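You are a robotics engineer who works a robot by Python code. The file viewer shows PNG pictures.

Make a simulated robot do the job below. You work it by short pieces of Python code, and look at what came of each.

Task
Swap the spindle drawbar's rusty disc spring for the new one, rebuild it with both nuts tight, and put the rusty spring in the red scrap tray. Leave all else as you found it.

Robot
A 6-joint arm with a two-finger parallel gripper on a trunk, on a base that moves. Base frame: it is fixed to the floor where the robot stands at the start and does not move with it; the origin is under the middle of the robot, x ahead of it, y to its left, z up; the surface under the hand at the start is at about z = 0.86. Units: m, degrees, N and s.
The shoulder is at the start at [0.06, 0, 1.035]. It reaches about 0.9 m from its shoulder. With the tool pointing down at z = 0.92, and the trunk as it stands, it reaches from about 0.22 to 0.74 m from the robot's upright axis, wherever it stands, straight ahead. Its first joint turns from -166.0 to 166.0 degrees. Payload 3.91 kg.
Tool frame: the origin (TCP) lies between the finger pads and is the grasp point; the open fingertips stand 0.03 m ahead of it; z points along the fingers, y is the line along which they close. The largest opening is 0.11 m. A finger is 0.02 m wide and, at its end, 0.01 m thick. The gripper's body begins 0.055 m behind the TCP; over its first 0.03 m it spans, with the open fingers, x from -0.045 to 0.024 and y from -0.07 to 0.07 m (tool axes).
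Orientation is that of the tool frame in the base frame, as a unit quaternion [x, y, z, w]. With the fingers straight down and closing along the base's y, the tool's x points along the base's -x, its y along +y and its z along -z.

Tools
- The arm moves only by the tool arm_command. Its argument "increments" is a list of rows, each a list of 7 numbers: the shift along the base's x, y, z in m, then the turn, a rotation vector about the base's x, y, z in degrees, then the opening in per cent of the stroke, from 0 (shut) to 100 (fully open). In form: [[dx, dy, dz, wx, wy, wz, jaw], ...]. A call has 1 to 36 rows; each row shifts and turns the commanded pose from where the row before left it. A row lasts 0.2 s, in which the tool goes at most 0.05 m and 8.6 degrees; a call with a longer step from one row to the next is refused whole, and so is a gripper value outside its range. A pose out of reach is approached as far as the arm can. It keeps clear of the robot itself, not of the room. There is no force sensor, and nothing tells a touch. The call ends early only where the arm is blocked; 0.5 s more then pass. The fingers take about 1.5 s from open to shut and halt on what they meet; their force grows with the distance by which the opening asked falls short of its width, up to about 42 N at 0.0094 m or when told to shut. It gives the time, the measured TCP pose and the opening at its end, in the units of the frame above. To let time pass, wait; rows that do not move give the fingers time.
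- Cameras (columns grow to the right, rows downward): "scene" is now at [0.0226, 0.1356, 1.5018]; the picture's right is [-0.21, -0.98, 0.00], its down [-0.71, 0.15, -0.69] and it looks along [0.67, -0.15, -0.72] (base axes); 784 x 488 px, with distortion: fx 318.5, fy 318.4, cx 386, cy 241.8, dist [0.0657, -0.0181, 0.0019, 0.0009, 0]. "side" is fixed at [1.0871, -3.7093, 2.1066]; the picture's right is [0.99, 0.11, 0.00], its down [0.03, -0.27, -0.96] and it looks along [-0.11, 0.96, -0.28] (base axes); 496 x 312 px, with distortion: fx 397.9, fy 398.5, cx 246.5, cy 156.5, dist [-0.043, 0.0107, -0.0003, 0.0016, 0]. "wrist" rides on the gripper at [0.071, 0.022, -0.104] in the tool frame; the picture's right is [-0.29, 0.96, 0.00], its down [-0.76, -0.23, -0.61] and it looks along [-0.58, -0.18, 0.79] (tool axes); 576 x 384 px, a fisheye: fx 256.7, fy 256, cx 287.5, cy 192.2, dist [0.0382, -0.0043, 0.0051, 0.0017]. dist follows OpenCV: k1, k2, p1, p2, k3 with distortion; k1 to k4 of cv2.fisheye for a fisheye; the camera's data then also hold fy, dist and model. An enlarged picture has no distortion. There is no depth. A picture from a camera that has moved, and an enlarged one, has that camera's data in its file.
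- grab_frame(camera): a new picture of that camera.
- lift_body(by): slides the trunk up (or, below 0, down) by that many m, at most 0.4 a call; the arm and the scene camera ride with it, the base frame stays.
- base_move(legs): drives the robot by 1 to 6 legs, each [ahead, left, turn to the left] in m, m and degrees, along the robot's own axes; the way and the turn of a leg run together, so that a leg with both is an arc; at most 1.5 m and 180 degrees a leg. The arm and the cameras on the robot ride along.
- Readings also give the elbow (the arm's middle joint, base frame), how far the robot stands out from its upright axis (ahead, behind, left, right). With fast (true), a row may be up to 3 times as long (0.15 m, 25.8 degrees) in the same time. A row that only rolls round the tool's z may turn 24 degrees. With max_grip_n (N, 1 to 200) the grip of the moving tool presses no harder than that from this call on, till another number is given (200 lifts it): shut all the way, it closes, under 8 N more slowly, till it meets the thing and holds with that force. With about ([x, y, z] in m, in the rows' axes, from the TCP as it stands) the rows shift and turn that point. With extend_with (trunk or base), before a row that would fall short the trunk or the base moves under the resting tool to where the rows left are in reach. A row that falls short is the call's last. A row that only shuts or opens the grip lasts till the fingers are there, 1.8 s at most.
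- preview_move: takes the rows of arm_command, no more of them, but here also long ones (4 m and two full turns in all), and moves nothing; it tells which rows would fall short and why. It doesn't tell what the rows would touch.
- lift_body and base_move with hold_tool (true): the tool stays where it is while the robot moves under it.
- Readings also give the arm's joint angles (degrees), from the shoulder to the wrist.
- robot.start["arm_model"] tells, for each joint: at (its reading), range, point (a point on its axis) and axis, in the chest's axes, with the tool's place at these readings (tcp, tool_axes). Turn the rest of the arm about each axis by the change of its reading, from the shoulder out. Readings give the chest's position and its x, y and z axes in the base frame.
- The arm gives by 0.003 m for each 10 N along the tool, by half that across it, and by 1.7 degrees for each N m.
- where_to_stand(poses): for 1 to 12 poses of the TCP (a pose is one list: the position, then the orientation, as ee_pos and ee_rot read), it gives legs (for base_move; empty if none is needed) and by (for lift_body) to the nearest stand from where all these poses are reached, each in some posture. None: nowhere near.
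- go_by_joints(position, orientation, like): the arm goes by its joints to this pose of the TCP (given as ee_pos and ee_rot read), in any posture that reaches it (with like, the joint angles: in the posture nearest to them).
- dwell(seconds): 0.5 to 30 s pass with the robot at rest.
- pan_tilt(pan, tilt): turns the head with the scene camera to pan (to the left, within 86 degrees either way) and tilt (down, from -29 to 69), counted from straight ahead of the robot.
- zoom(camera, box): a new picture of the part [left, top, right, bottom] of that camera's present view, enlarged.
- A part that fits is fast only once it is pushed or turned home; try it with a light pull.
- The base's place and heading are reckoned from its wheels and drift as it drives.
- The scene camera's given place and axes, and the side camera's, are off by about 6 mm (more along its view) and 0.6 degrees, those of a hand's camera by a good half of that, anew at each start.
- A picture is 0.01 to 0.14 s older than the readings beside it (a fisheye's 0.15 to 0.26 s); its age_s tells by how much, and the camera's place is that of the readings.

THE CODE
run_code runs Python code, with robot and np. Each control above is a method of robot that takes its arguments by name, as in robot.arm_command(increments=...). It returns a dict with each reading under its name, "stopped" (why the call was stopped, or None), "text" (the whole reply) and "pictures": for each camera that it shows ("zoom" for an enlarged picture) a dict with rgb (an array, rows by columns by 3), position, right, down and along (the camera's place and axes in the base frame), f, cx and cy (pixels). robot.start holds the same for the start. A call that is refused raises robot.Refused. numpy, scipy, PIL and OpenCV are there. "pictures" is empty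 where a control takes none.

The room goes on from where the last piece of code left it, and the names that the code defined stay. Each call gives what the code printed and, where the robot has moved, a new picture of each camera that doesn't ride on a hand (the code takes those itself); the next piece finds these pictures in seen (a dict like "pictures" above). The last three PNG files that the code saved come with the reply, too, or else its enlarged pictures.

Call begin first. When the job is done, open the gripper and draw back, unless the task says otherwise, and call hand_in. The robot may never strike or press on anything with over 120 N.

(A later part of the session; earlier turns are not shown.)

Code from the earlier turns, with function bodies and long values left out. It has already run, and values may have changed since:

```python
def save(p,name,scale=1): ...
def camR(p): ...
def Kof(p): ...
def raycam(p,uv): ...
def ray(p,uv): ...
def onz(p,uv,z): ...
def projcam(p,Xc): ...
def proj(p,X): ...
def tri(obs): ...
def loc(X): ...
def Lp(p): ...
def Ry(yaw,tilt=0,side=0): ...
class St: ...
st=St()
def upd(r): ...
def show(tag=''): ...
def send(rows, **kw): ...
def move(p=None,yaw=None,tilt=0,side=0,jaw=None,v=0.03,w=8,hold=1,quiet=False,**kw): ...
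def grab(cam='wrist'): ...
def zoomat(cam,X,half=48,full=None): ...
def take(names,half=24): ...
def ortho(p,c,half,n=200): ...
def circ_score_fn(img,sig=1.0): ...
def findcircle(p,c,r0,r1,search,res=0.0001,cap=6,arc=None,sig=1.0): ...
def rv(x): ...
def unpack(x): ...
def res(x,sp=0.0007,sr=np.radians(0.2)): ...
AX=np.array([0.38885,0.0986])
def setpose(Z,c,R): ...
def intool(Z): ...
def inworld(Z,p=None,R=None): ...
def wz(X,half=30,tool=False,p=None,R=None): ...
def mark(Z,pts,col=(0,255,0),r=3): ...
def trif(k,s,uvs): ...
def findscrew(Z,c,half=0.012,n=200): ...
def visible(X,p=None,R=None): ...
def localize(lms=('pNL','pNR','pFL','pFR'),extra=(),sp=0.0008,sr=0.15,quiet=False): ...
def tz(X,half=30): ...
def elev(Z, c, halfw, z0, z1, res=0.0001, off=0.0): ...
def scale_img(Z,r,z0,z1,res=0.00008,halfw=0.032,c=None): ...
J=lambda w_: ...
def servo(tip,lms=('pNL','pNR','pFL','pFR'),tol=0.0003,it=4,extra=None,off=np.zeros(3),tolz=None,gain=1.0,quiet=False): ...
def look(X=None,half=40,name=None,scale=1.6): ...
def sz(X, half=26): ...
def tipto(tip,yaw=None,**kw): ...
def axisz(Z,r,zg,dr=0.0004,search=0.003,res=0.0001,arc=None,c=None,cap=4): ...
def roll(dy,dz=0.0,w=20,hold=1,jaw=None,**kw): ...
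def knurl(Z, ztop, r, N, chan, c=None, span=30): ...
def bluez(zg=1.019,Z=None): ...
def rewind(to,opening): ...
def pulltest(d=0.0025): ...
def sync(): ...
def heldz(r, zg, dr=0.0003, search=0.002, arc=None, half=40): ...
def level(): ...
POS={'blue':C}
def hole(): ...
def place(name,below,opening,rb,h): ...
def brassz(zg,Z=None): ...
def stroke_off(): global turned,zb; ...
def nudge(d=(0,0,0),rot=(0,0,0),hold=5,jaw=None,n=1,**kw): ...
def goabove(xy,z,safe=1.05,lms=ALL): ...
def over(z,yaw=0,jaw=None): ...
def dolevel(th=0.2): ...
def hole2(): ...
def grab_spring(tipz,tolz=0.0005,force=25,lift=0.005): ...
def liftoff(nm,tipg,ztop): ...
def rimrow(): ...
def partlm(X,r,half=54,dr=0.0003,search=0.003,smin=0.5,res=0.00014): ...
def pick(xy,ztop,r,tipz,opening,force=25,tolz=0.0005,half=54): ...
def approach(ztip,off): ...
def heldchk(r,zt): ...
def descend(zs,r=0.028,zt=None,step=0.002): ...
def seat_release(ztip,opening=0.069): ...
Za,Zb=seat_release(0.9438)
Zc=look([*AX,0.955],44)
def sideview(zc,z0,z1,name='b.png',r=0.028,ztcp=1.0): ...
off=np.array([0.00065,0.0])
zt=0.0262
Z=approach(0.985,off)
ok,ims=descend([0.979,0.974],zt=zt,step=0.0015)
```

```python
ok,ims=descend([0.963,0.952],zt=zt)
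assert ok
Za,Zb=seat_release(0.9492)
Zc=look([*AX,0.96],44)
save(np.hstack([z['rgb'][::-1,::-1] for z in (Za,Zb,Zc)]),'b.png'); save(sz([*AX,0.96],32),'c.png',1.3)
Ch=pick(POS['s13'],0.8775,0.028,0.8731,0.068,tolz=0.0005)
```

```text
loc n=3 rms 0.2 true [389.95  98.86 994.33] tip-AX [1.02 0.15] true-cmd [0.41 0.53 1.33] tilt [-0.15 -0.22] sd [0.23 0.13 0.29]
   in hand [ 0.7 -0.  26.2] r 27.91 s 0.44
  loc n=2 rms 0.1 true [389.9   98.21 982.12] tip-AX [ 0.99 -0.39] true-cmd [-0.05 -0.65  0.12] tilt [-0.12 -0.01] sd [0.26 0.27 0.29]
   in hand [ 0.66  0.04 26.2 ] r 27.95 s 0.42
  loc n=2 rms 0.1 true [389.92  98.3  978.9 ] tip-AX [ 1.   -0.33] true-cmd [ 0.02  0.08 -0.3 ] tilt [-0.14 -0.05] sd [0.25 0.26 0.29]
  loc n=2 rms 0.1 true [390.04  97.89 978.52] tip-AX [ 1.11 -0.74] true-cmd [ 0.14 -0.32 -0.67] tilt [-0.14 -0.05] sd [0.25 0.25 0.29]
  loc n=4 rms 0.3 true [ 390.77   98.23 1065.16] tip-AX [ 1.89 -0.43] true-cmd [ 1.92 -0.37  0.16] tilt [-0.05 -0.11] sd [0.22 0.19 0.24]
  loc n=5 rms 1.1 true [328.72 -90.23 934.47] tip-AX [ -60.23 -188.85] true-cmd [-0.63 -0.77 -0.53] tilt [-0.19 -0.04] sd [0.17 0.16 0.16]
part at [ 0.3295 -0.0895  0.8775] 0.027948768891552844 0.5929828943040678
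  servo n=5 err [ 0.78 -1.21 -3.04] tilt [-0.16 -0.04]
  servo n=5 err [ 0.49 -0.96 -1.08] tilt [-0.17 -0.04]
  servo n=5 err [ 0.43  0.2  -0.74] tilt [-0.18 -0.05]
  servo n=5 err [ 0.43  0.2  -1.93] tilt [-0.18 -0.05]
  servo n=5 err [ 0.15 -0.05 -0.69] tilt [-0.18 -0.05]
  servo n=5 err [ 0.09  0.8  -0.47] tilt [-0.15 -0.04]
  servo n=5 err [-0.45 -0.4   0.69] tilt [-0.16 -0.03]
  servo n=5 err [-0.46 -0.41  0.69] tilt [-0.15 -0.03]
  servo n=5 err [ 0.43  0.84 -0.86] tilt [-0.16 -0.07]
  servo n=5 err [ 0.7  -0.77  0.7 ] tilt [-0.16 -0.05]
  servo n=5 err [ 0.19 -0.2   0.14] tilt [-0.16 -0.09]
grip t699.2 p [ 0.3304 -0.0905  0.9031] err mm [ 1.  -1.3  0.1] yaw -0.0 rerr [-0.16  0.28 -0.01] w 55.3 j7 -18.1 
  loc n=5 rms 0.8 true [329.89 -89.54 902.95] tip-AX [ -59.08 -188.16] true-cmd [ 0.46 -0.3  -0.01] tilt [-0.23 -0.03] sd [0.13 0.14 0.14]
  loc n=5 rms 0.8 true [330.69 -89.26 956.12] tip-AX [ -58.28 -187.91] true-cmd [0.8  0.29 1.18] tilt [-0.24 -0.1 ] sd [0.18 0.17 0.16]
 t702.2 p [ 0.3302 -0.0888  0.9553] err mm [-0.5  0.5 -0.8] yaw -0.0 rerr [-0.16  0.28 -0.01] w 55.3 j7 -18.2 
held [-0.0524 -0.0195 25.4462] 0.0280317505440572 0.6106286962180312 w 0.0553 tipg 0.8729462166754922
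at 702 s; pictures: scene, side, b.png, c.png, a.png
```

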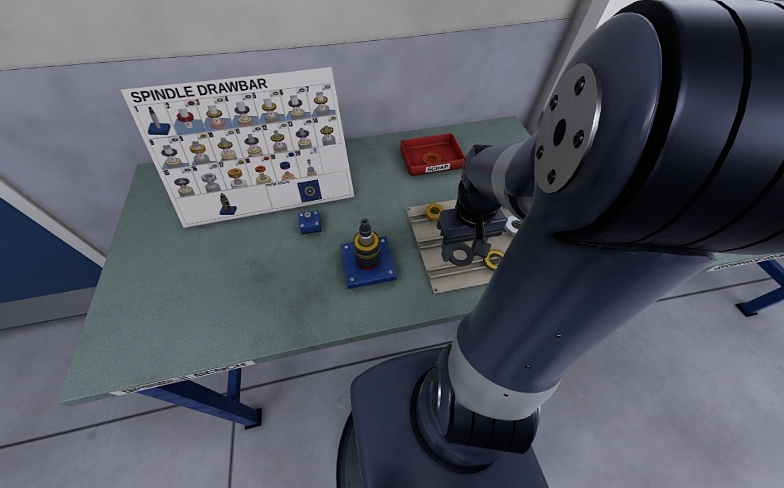

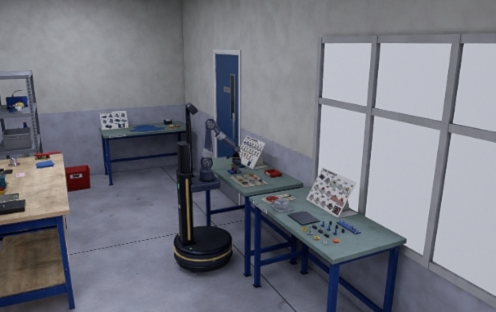

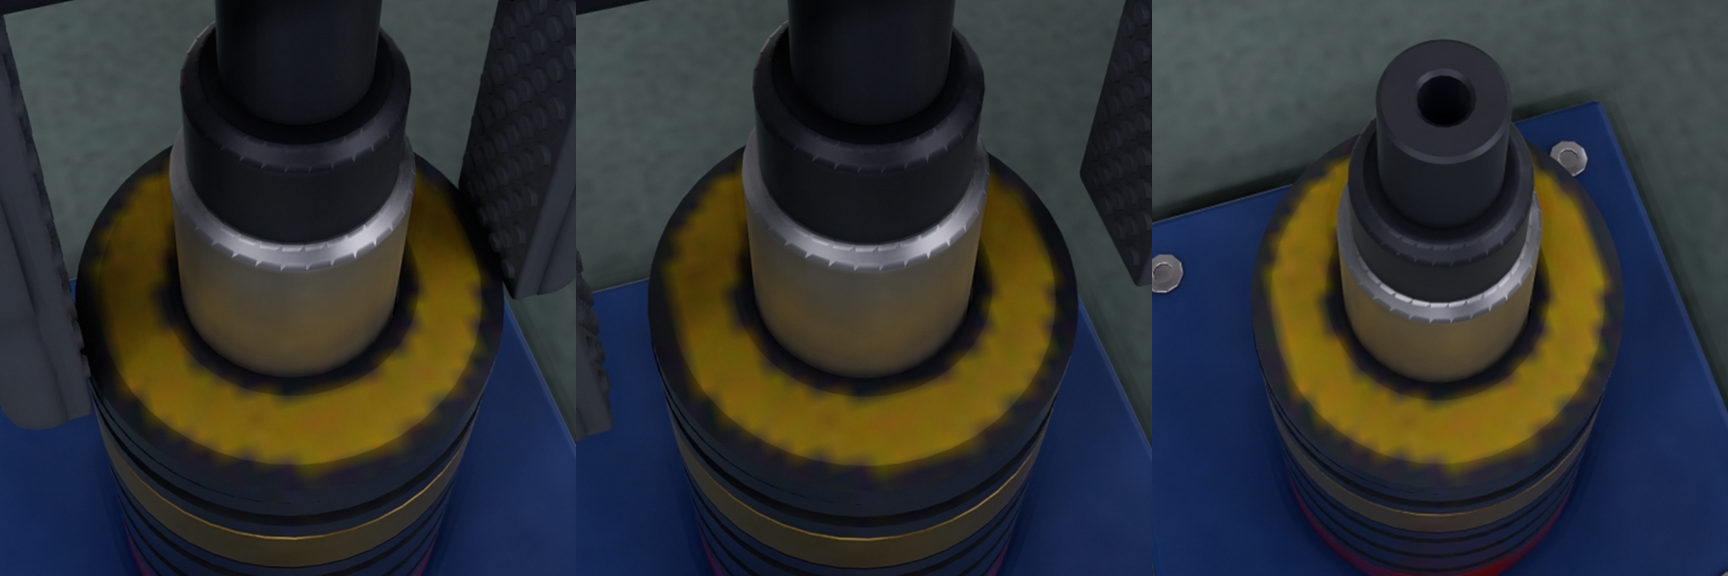

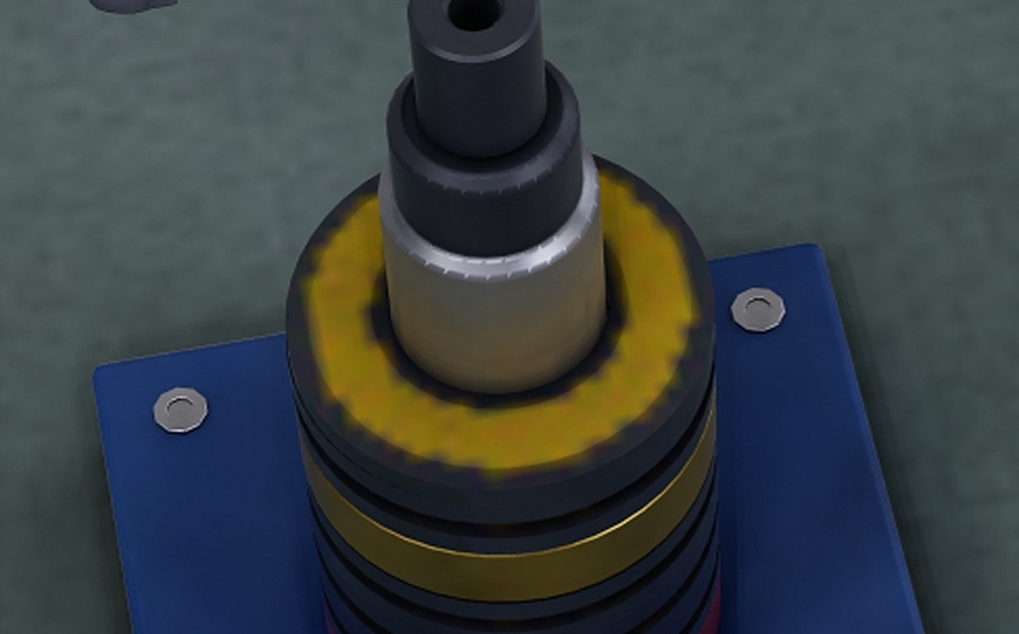

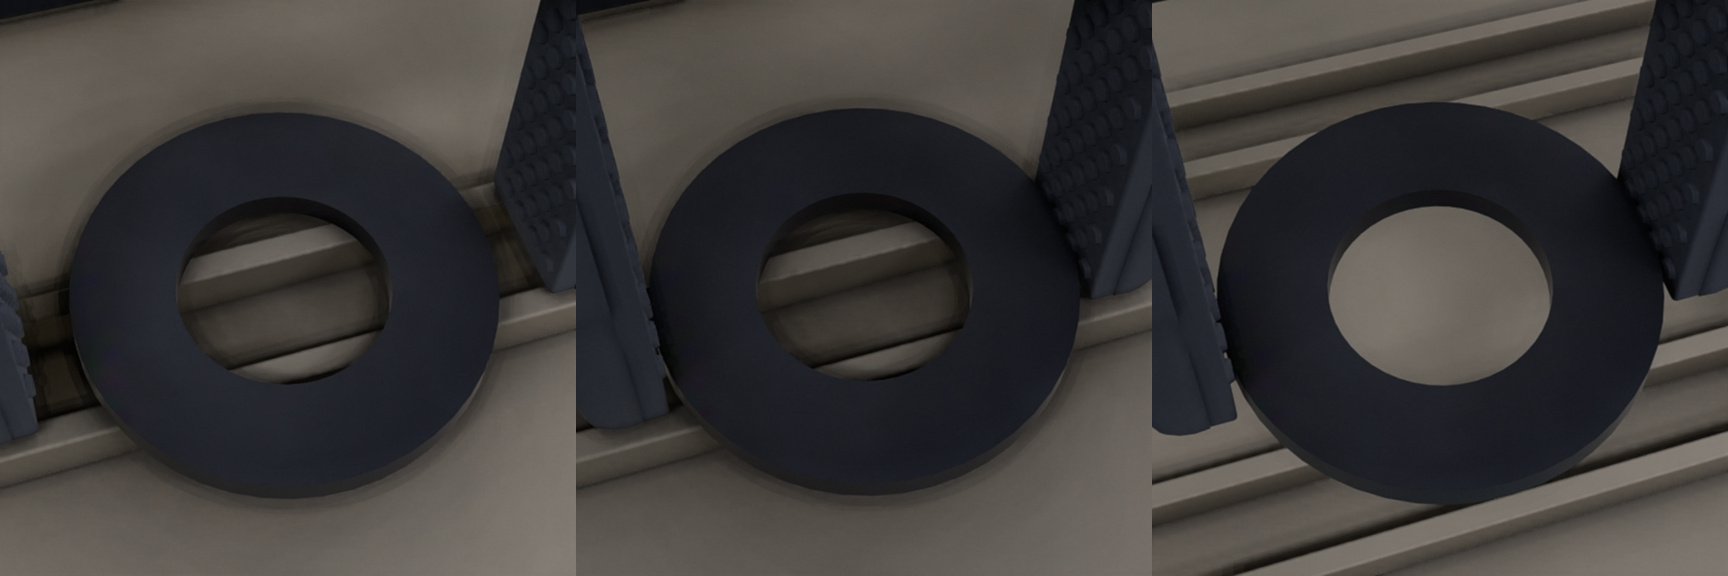

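```python
off=np.array([0.00033,0.0]); zt=0.0248
def mount(off,zt,ztop):
    Z=approach(0.985,off)
    ok,ims=descend([0.979,0.974],zt=zt,step=0.0015)
    save(np.hstack([Z['rgb'][::-1,::-1]]+ims),'a.png')
    assert ok
    return ztop-(0.030-zt)
zs=mount(off,zt,0.960); save(sz([*AX,0.975],36),'c.png',1.3); print(zs)
```

```text
loc n=4 rms 0.4 true [ 384.73  100.15 1058.44] tip-AX [-4.24  1.45] true-cmd [-4.12  1.55 -1.56] tilt [-0.22 -0.18] sd [0.22 0.19 0.23]
  servo n=4 err [-2.86  0.05 -0.24] tilt [-0.18 -0.19]
  servo n=3 err [-0.5   0.34  0.1 ] tilt [-0.21 -0.19]
  servo n=3 err [-1.53 -0.05  0.25] tilt [-0.23 -0.18]
  servo n=3 err [-0.45  1.01 -0.37] tilt [-0.2 -0.2]
  servo n=3 err [0.27 1.2  0.39] tilt [-0.26 -0.18]
  servo n=3 err [ 0.82 -0.02 -0.73] tilt [-0.17 -0.2 ]
  servo n=3 err [ 0.37 -0.33  0.29] tilt [-0.16 -0.2 ]
  loc n=3 rms 0.2 true [ 389.45   98.65 1009.3 ] tip-AX [ 0.47 -0.06] true-cmd [ 0.56 -0.39  0.3 ] tilt [-0.26 -0.21] sd [0.24 0.15 0.3 ]
   in hand [ 0.33  0.1  24.8 ] r 27.83 s 0.52
  loc n=3 rms 0.1 true [ 389.03   99.04 1004.38] tip-AX [0.09 0.27] true-cmd [-0.43  0.4   0.38] tilt [-0.17 -0.32] sd [0.23 0.14 0.29]
   in hand [ 0.33  0.07 24.8 ] r 27.82 s 0.50
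0.9548
at 723 s; pictures: scene, side, a.png, c.png
```

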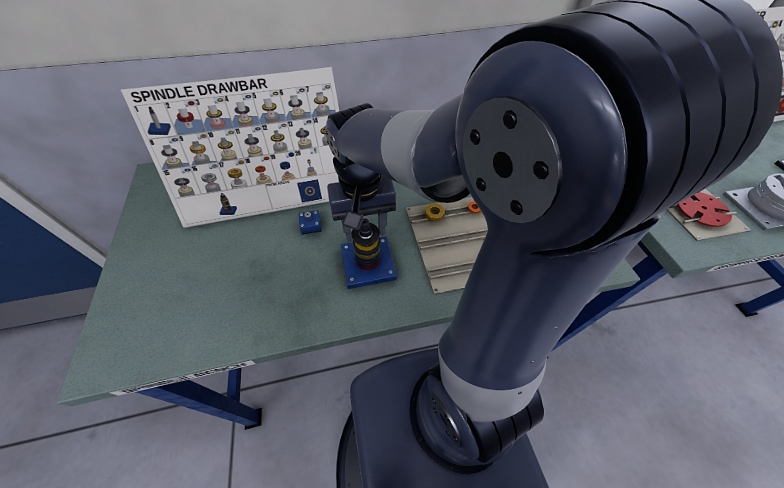

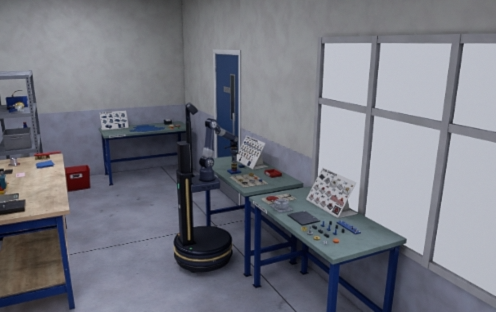

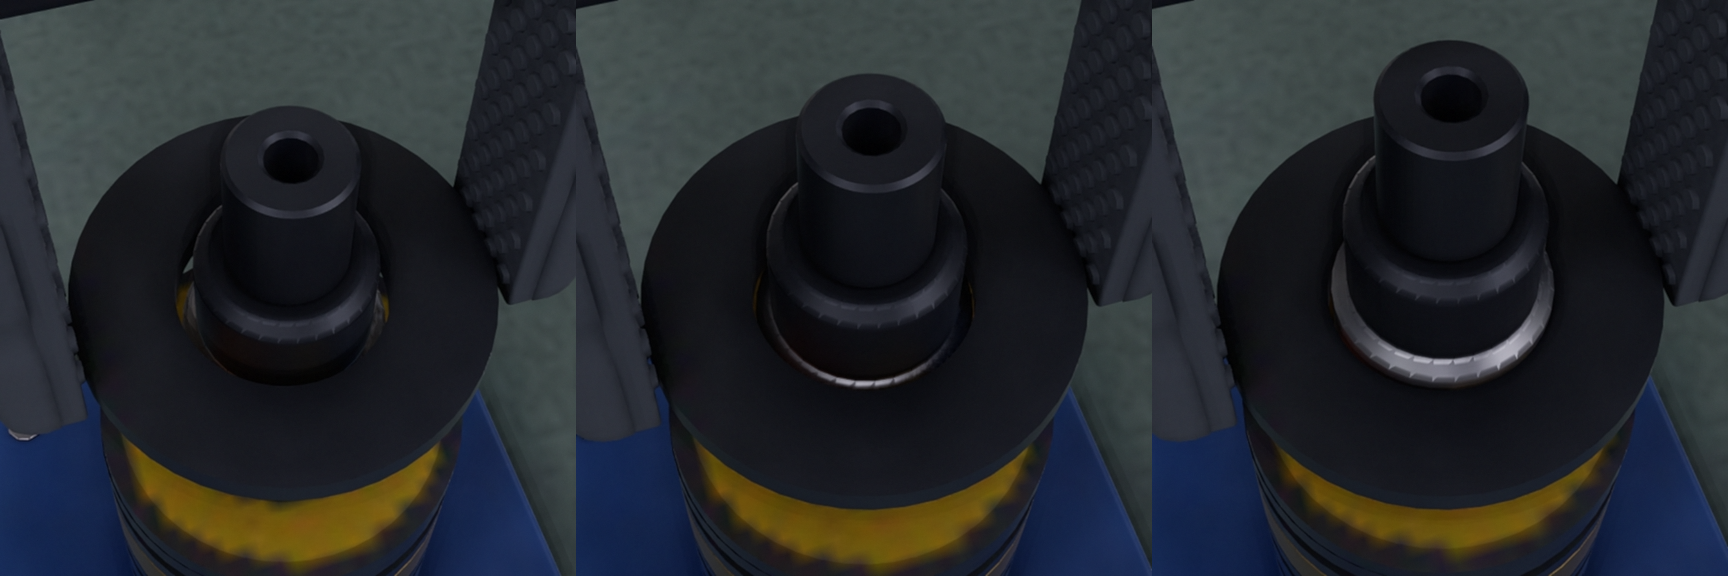

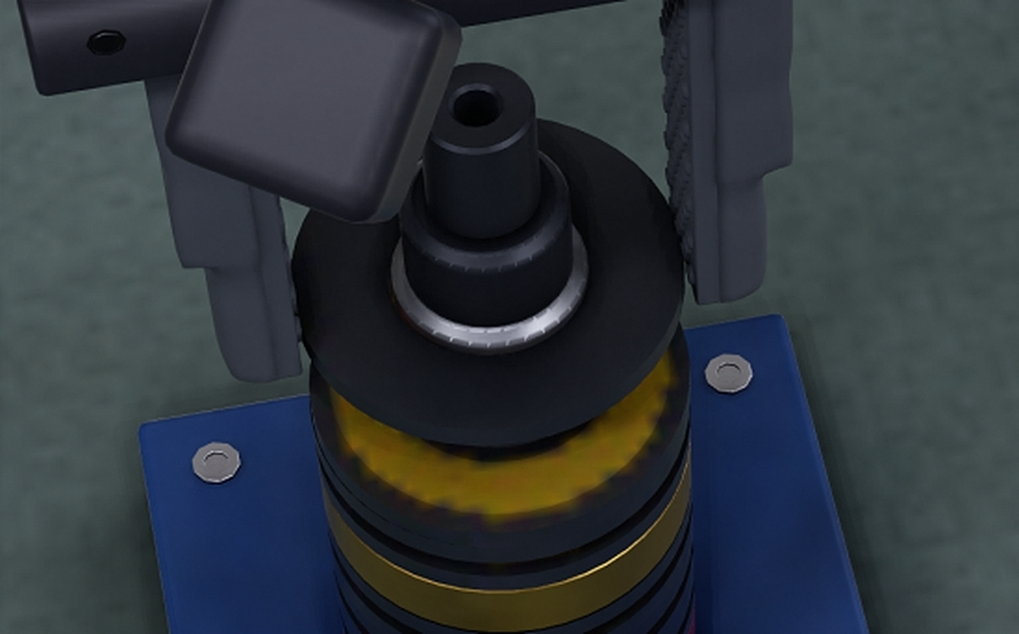

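```python
ok,ims=descend([0.965,0.9575],zt=zt)
assert ok
Za,Zb=seat_release(zs)
Zc=look([*AX,0.965],44)
save(np.hstack([z['rgb'][::-1,::-1] for z in (Za,Zb,Zc)]),'b.png'); save(sz([*AX,0.965],32),'c.png',1.3)
Ch=pick(POS['s14'],0.8762,0.028,0.8730,0.068,tolz=0.0004)
```

```text
loc n=3 rms 0.2 true [389.15  99.18 995.77] tip-AX [0.18 0.3 ] true-cmd [0.12 0.13 0.77] tilt [-0.23 -0.52] sd [0.22 0.14 0.28]
   in hand [ 0.33  0.05 24.8 ] r 27.82 s 0.50
  loc n=3 rms 0.3 true [389.45  98.89 985.51] tip-AX [0.4  0.13] true-cmd [ 0.3  -0.28 -1.99] tilt [-0.39 -0.31] sd [0.22 0.13 0.27]
   in hand [ 0.32  0.07 24.8 ] r 27.83 s 0.46
  loc n=2 rms 0.1 true [389.5   98.96 985.06] tip-AX [0.46 0.19] true-cmd [0.05 0.07 0.26] tilt [-0.36 -0.33] sd [0.26 0.27 0.3 ]
  loc n=2 rms 0.1 true [389.55  99.74 984.62] tip-AX [0.76 0.87] true-cmd [ 0.1   0.84 -0.18] tilt [ 0.12 -0.5 ] sd [0.26 0.26 0.3 ]
  loc n=4 rms 0.3 true [ 388.57   97.51 1068.07] tip-AX [-0.16 -1.31] true-cmd [-0.28 -1.09  3.07] tilt [ 0.23 -0.43] sd [0.23 0.2  0.23]
  loc n=3 rms 0.3 true [ 329.46 -183.31  933.51] tip-AX [ -59.23 -281.98] true-cmd [-0.77  0.94 -1.49] tilt [ 0.31 -0.13] sd [0.24 0.4  0.23]
   levelled by [0.13 0.31 0.04]
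part at [ 0.3296 -0.1848  0.8762] 0.027835614253874173 0.5744981940745897
  servo n=4 err [ 0.08 -1.62 -2.83] tilt [-0.29  0.06]
  servo n=4 err [-0.38 -0.55 -0.27] tilt [-0.3   0.06]
  servo n=4 err [-0.38 -0.56 -1.47] tilt [-0.3   0.06]
  servo n=4 err [-0.52  0.46 -0.14] tilt [-0.31  0.09]
  servo n=4 err [0.61 0.02 0.21] tilt [-0.29  0.06]
  servo n=4 err [0.61 0.02 0.22] tilt [-0.29  0.06]
  servo n=4 err [-0.74  0.25  0.65] tilt [-0.3   0.08]
  servo n=4 err [-0.02  0.02 -0.15] tilt [-0.31  0.08]
grip t753.0 p [ 0.3303 -0.1846  0.9039] err mm [0.5 0.3 0.8] yaw -0.0 rerr [-0.02  0.36 -0.01] w 55.2 j7 -33.9 
  loc n=4 rms 0.4 true [ 329.43 -184.99  903.6 ] tip-AX [ -59.61 -283.52] true-cmd [-0.33 -0.13  0.45] tilt [-0.36  0.13] sd [0.16 0.17 0.21]
  loc n=4 rms 0.9 true [ 330.37 -183.46  955.65] tip-AX [ -58.77 -282.03] true-cmd [0.94 1.53 0.05] tilt [-0.54  0.06] sd [0.24 0.4  0.23]
 t755.8 p [ 0.3307 -0.1838  0.9555] err mm [ 0.4 -0.4 -0.1] yaw -0.0 rerr [-0.02  0.36 -0.01] w 55.2 j7 -33.9 
held [-0.4697  0.1864 27.4004] 0.027891985951688802 0.6234698568823511 w 0.0552 tipg 0.87360039661533
at 756 s; pictures: scene, side, b.png, c.png, a.png
```

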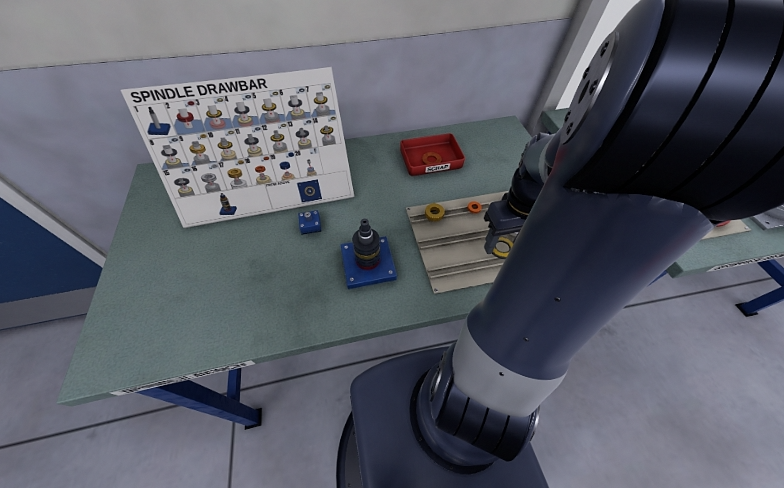

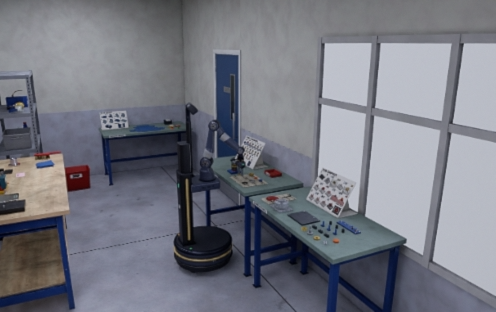

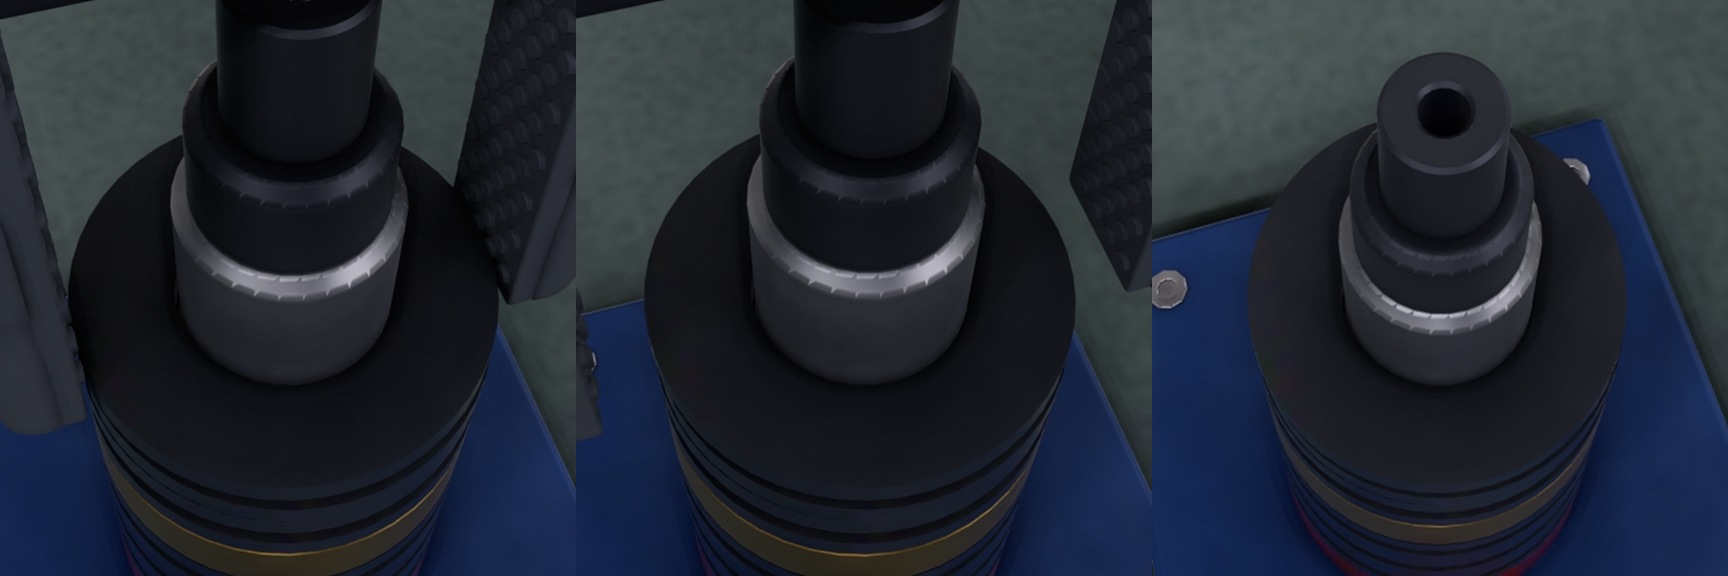

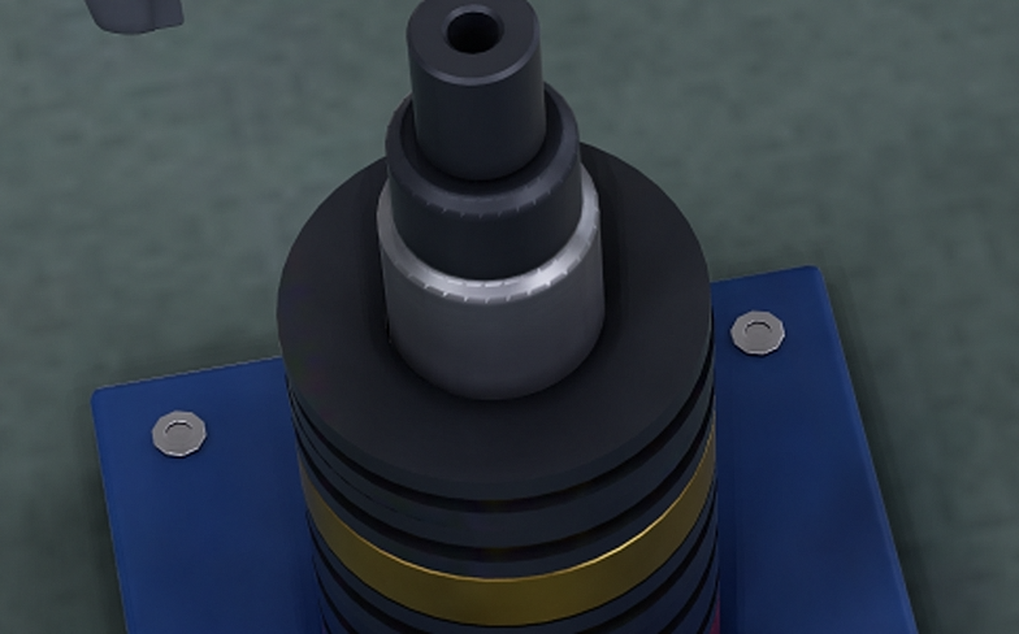

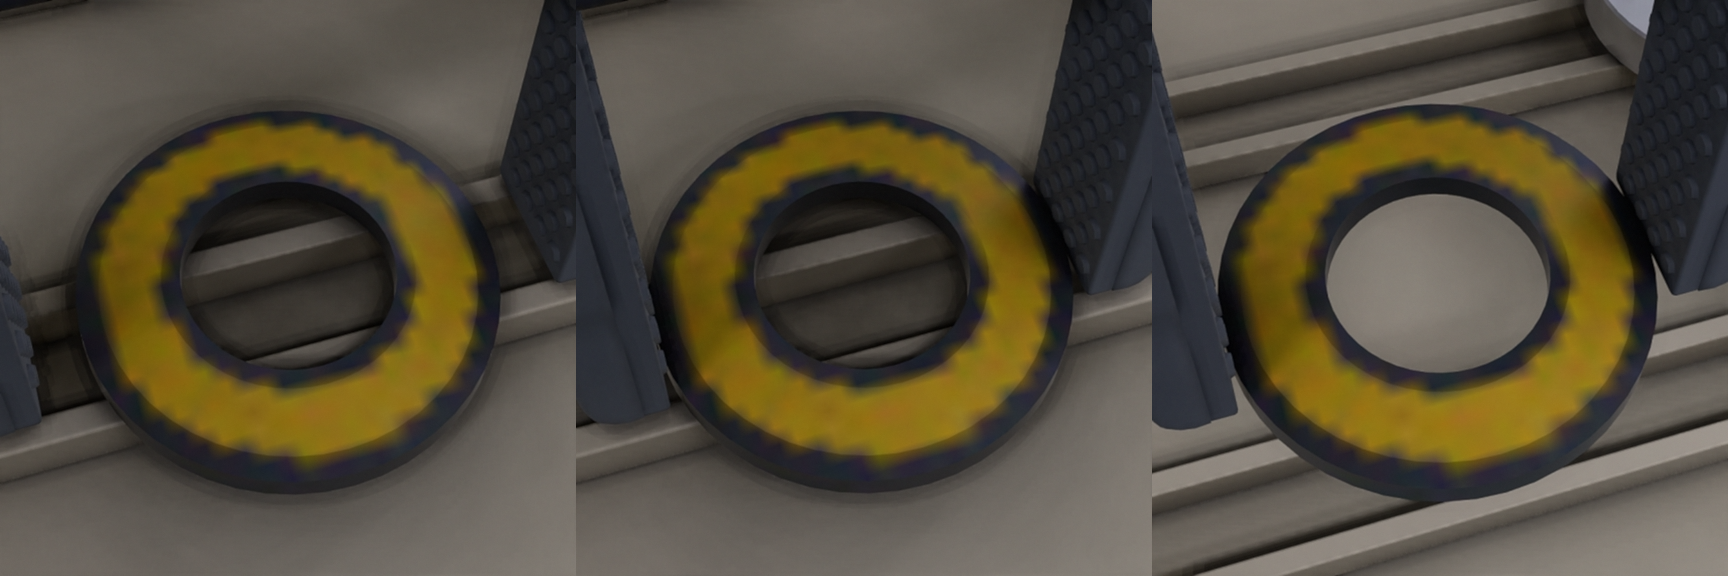

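```python
off=np.array([-0.00055,0.0]); zt=0.0276
zs=mount(off,zt,0.964); save(sz([*AX,0.975],36),'c.png',1.3); print(zs)
```

```text
hole not used 0.5688391821167779 0.00330868285697293
  loc n=3 rms 0.1 true [ 390.67   98.95 1059.56] tip-AX [1.61 0.28] true-cmd [ 1.82  0.35 -0.44] tilt [-0.38 -0.15] sd [0.37 0.4  0.24]
   levelled by [ 0.15 -0.38  0.08]
   hole not used 0.5017240870844494 0.0031628901355742036
  servo n=3 err [ 0.79 -0.83 -0.91] tilt [0.18 0.21]
  servo n=3 err [ 0.93 -0.46  0.07] tilt [0.2  0.21]
  servo n=3 err [ 0.92 -0.45  0.13] tilt [0.19 0.21]
  servo n=3 err [-0.18  0.1   0.62] tilt [0.19 0.2 ]
  loc n=3 rms 0.2 true [ 388.05   97.01 1010.27] tip-AX [-0.74 -1.43] true-cmd [-0.34 -1.39  1.27] tilt [0.12 0.31] sd [0.24 0.14 0.29]
   in hand [-0.62  0.16 27.6 ] r 27.93 s 0.49
  loc n=3 rms 0.2 true [ 387.94   98.06 1004.24] tip-AX [-0.77 -0.32] true-cmd [-0.11  1.05  0.24] tilt [0.26 0.42] sd [0.24 0.14 0.29]
   in hand [-0.67  0.13 27.6 ] r 27.99 s 0.48
0.9616
at 775 s; pictures: scene, side, a.png, c.png
```

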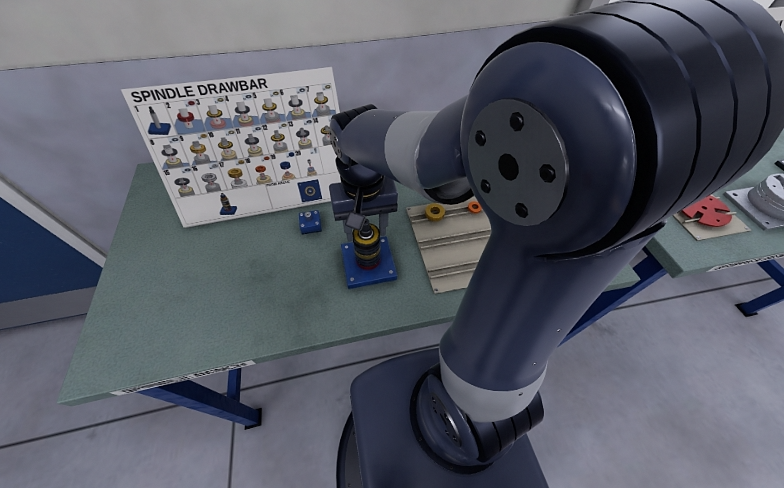

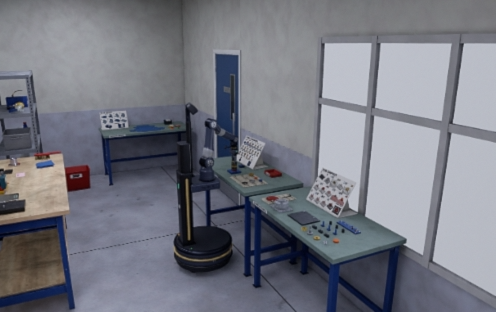

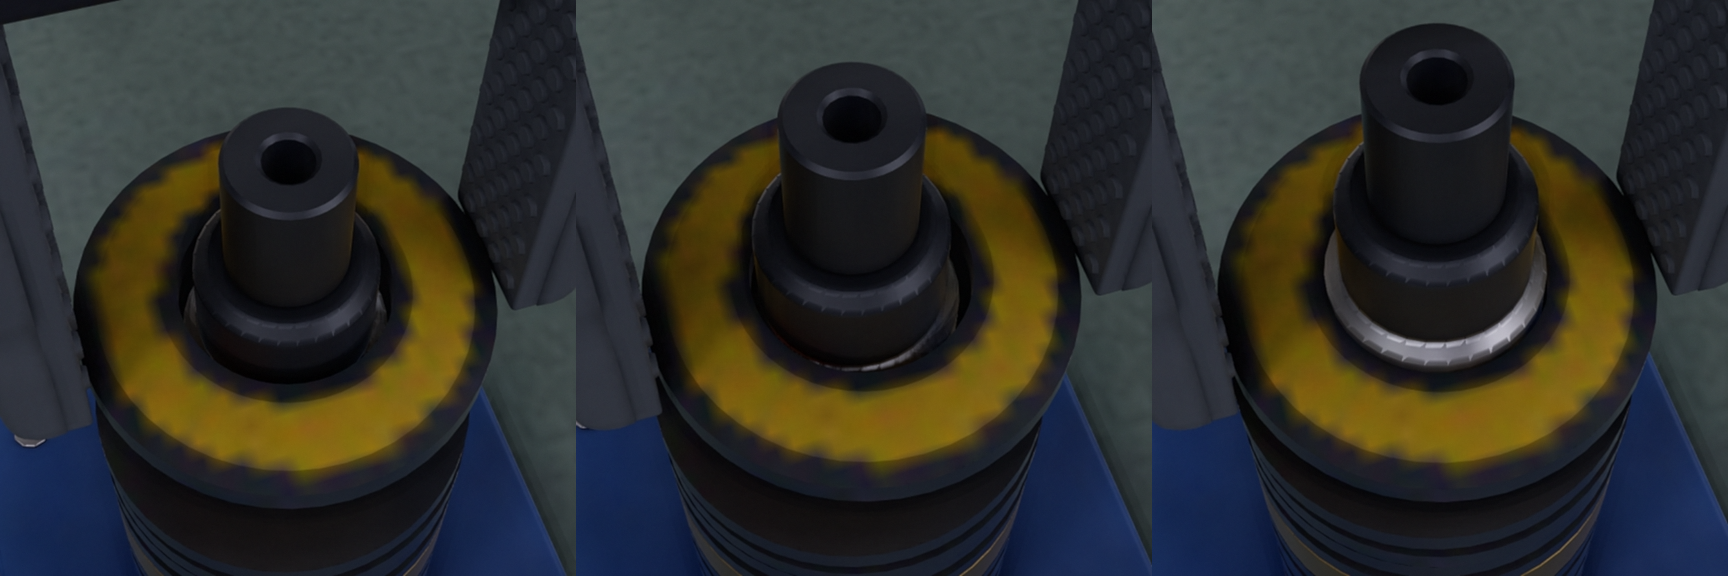

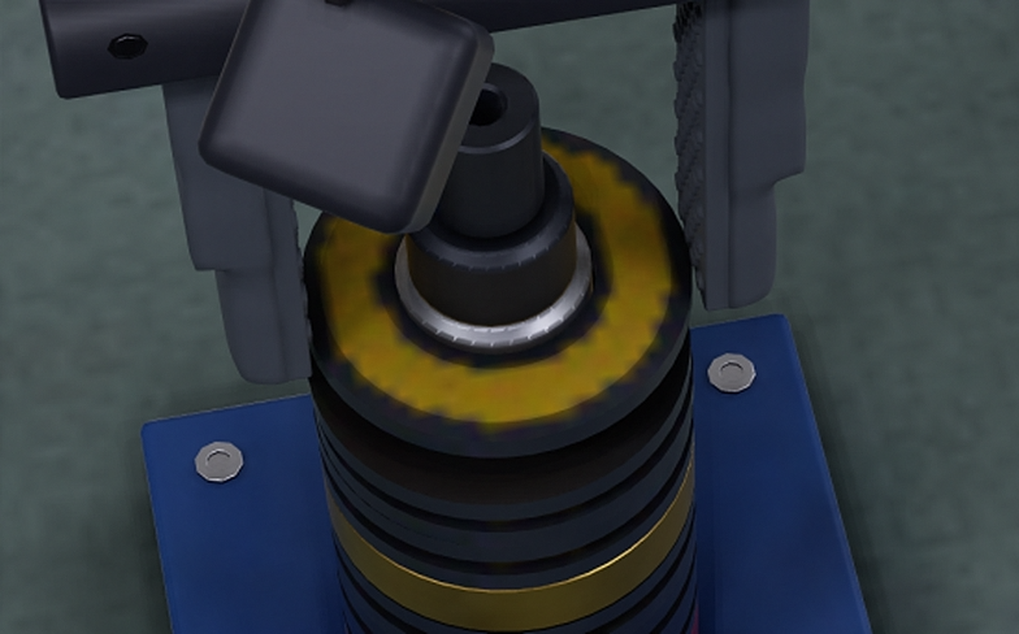

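```python
ok,ims=descend([0.9645],zt=zt)
assert ok
Za,Zb=seat_release(zs)
Zc=look([*AX,0.97],44)
save(np.hstack([z['rgb'][::-1,::-1] for z in (Za,Zb,Zc)]),'b.png'); save(sz([*AX,0.97],32),'c.png',1.3)
Ch=pick(POS['s15'],0.8775,0.028,0.8731,0.068,tolz=0.0005)
```

```text
loc n=3 rms 0.1 true [388.    98.03 993.16] tip-AX [-0.72 -0.35] true-cmd [ 0.06 -0.02 -1.34] tilt [0.25 0.42] sd [0.23 0.13 0.28]
   in hand [-0.68  0.13 27.6 ] r 27.99 s 0.42
  loc n=3 rms 0.1 true [387.88  98.05 992.19] tip-AX [-0.81 -0.34] true-cmd [-0.12  0.02  0.59] tilt [0.3 0.4] sd [0.23 0.13 0.28]
  loc n=3 rms 0.1 true [388.2   97.24 991.02] tip-AX [-0.58 -1.3 ] true-cmd [ 0.2  -0.8  -0.58] tilt [0.12 0.12] sd [0.23 0.13 0.28]
  loc n=4 rms 0.3 true [ 388.27   98.09 1066.46] tip-AX [-0.5  -0.45] true-cmd [-0.58 -0.51  1.46] tilt [0.15 0.12] sd [0.22 0.19 0.24]
  loc n=2 rms 0.2 true [ 328.02 -279.56  932.99] tip-AX [ -60.77 -378.13] true-cmd [-0.01  0.96 -2.01] tilt [0.11 0.05] sd [0.3  0.43 0.51]
part at [ 0.3286 -0.2804  0.8775] 0.027891615631185696 0.5885071250589857
  servo n=3 err [-1.52 -0.16 -4.14] tilt [0.09 0.02]
  servo n=3 err [-0.89 -1.08 -0.92] tilt [0.1  0.03]
  servo n=3 err [-0.12 -0.07 -0.39] tilt [0.12 0.06]
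  servo n=3 err [-0.12 -0.07 -1.59] tilt [0.12 0.06]
  servo n=3 err [-0.53  0.18 -0.27] tilt [0.13 0.05]
  servo n=3 err [ 1.04  0.05 -0.83] tilt [0.09 0.03]
  servo n=3 err [ 0.51 -0.76 -0.39] tilt [0.09 0.05]
  servo n=3 err [-0.34 -0.2   0.5 ] tilt [0.13 0.04]
grip t801.5 p [ 0.3276 -0.2811  0.9026] err mm [-1.3 -0.9 -0. ] yaw -0.1 rerr [ 0.22 -0.06 -0.12] w 55.2 j7 -46.6 
  loc n=3 rms 0.4 true [ 329.08 -280.49  902.6 ] tip-AX [ -59.78 -379.05] true-cmd [ 0.18 -0.32 -0.01] tilt [-0.03  0.07] sd [0.24 0.2  0.41]
  loc n=2 rms 0.3 true [ 328.95 -281.85  954.66] tip-AX [ -59.87 -380.34] true-cmd [-0.13 -1.36  0.06] tilt [0.05 0.21] sd [0.33 0.49 0.57]
 t804.4 p [ 0.3281 -0.283   0.9557] err mm [-0.8 -1.2  1. ] yaw -0.1 rerr [ 0.22 -0.06 -0.12] w 55.2 j7 -46.6 
held [ 0.5224  0.0563 25.0957] 0.027856292473218372 0.6128822391092086 w 0.0552 tipg 0.8725956864975349
at 804 s; pictures: scene, side, b.png, c.png, a.png
```

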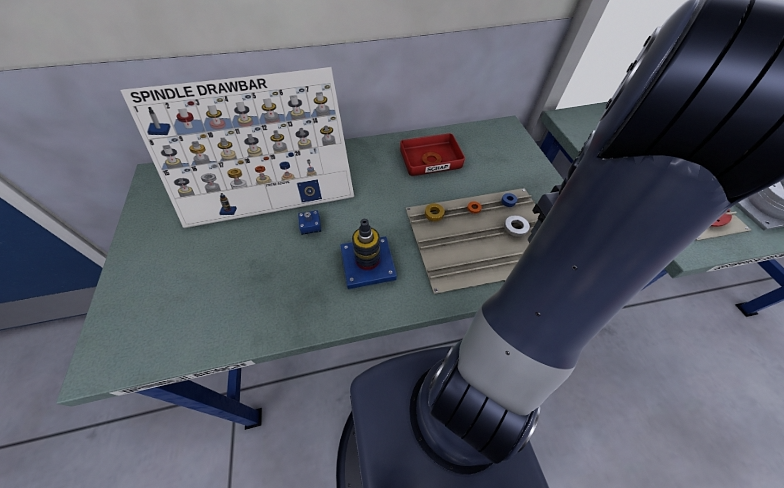

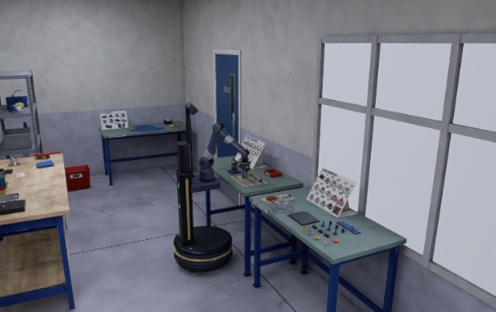

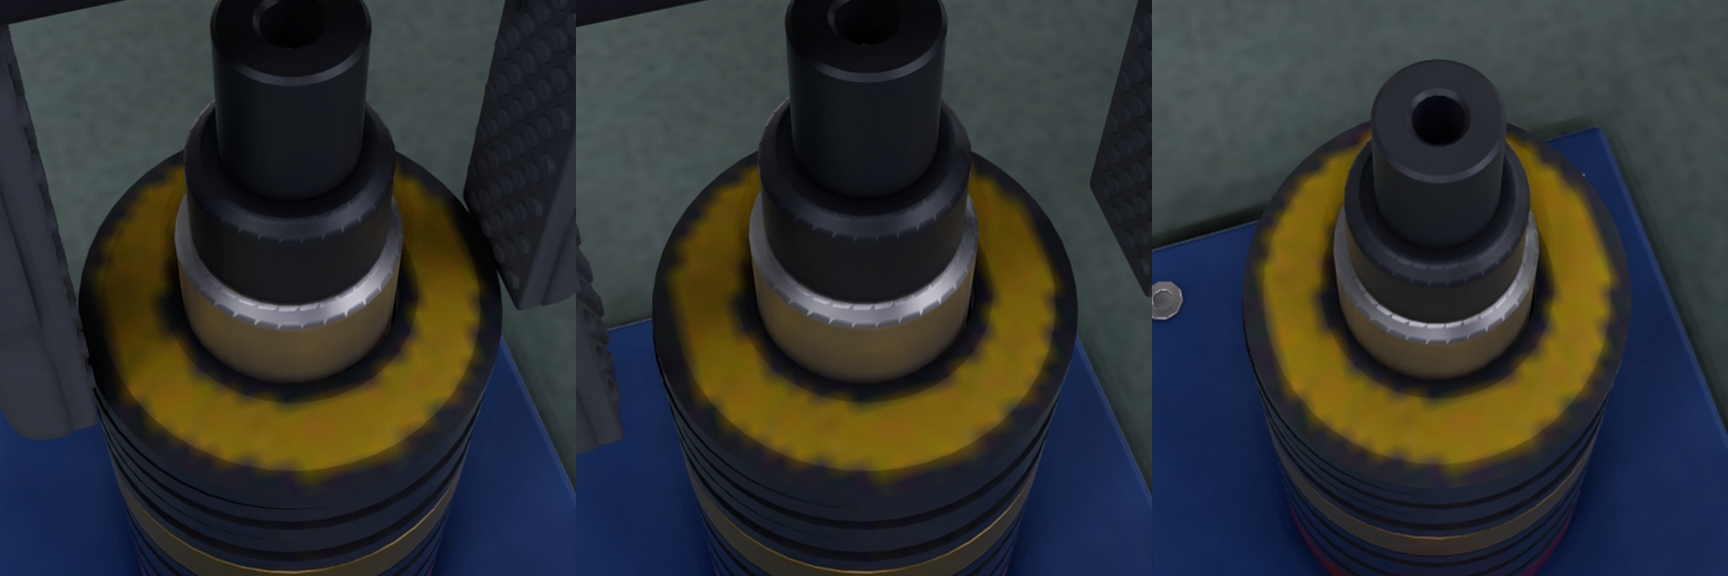

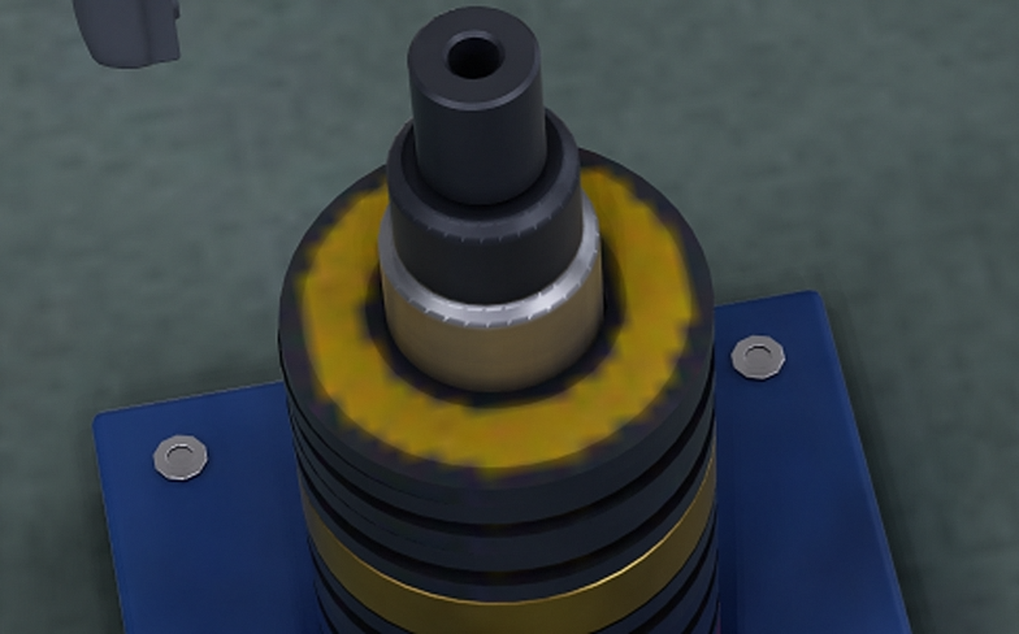

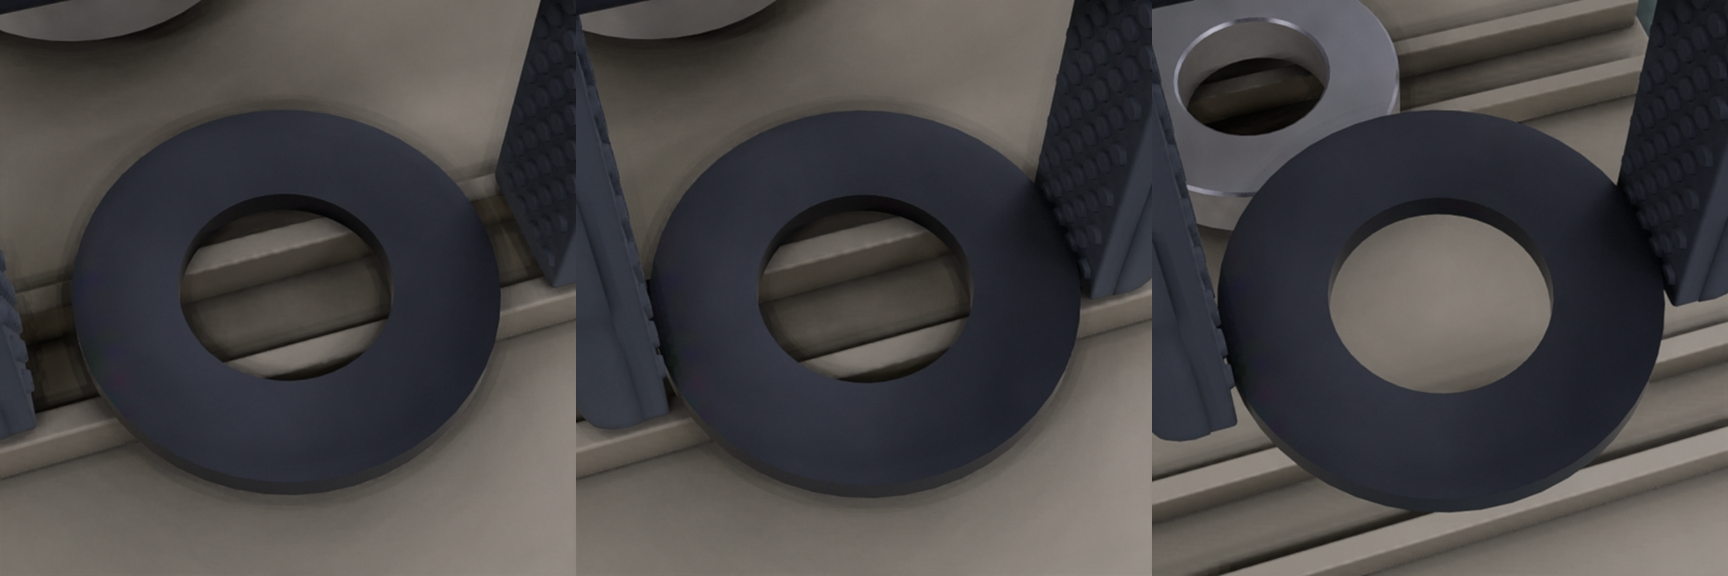

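```python
off=np.array([0.00055,0.0]); zt=0.0251
zs=mount(off,zt,0.9712); print(zs)
ok,ims=descend([0.969],zt=zt)
assert ok
Za,Zb=seat_release(zs)
save(sz([*AX,0.97],32),'c.png',1.3)
Z=sideview(0.955,0.922,0.99)
```

```text
loc n=4 rms 0.3 true [ 389.72   98.66 1059.45] tip-AX [0.88 0.13] true-cmd [ 0.87  0.06 -0.55] tilt [0.01 0.13] sd [0.21 0.19 0.23]
  servo n=4 err [ 0.23  0.97 -1.12] tilt [0.04 0.12]
  servo n=3 err [-0.43 -0.04 -0.05] tilt [0.04 0.12]
  servo n=3 err [ 0.76  1.03 -0.69] tilt [0.09 0.1 ]
  servo n=3 err [0.24 0.14 0.3 ] tilt [0.07 0.12]
  loc n=3 rms 0.1 true [ 388.93   98.79 1008.93] tip-AX [0.13 0.22] true-cmd [-0.19  0.4  -0.07] tilt [0.08 0.05] sd [0.24 0.14 0.29]
   in hand [ 0.47  0.05 25.1 ] r 27.85 s 0.52
  loc n=3 rms 0.1 true [ 389.02   98.92 1004.56] tip-AX [0.22 0.32] true-cmd [0.08 0.12 0.56] tilt [0.1 0. ] sd [0.24 0.14 0.3 ]
   in hand [ 0.46  0.05 25.1 ] r 27.85 s 0.52
0.9662999999999999
  loc n=3 rms 0.2 true [389.34  98.8  998.85] tip-AX [0.51 0.2 ] true-cmd [ 0.33 -0.11 -0.15] tilt [ 0.03 -0.  ] sd [0.23 0.14 0.28]
   in hand [ 0.46  0.05 25.1 ] r 27.85 s 0.53
  loc n=3 rms 0.1 true [389.36  98.82 996.3 ] tip-AX [0.54 0.22] true-cmd [0.02 0.02 0.  ] tilt [0.05 0.  ] sd [0.23 0.13 0.28]
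  loc n=3 rms 0.2 true [390.17  99.26 995.89] tip-AX [1.33 0.64] true-cmd [ 0.82  0.45 -0.41] tilt [ 0.03 -0.03] sd [0.23 0.14 0.28]
  loc n=4 rms 0.3 true [ 388.76   99.15 1064.03] tip-AX [-0.08  0.55] true-cmd [-0.09  0.55 -0.97] tilt [0.03 0.01] sd [0.22 0.19 0.23]
  loc n=2 rms 0.0 true [ 388.34  -11.22 1002.26] tip-AX [ -0.58 -94.75] true-cmd [-0.66 -1.22  2.26] tilt [-0.15 28.8 ] sd [0.35 0.37 0.29]
at 841 s; pictures: scene, side, a.png, c.png, b.png
```

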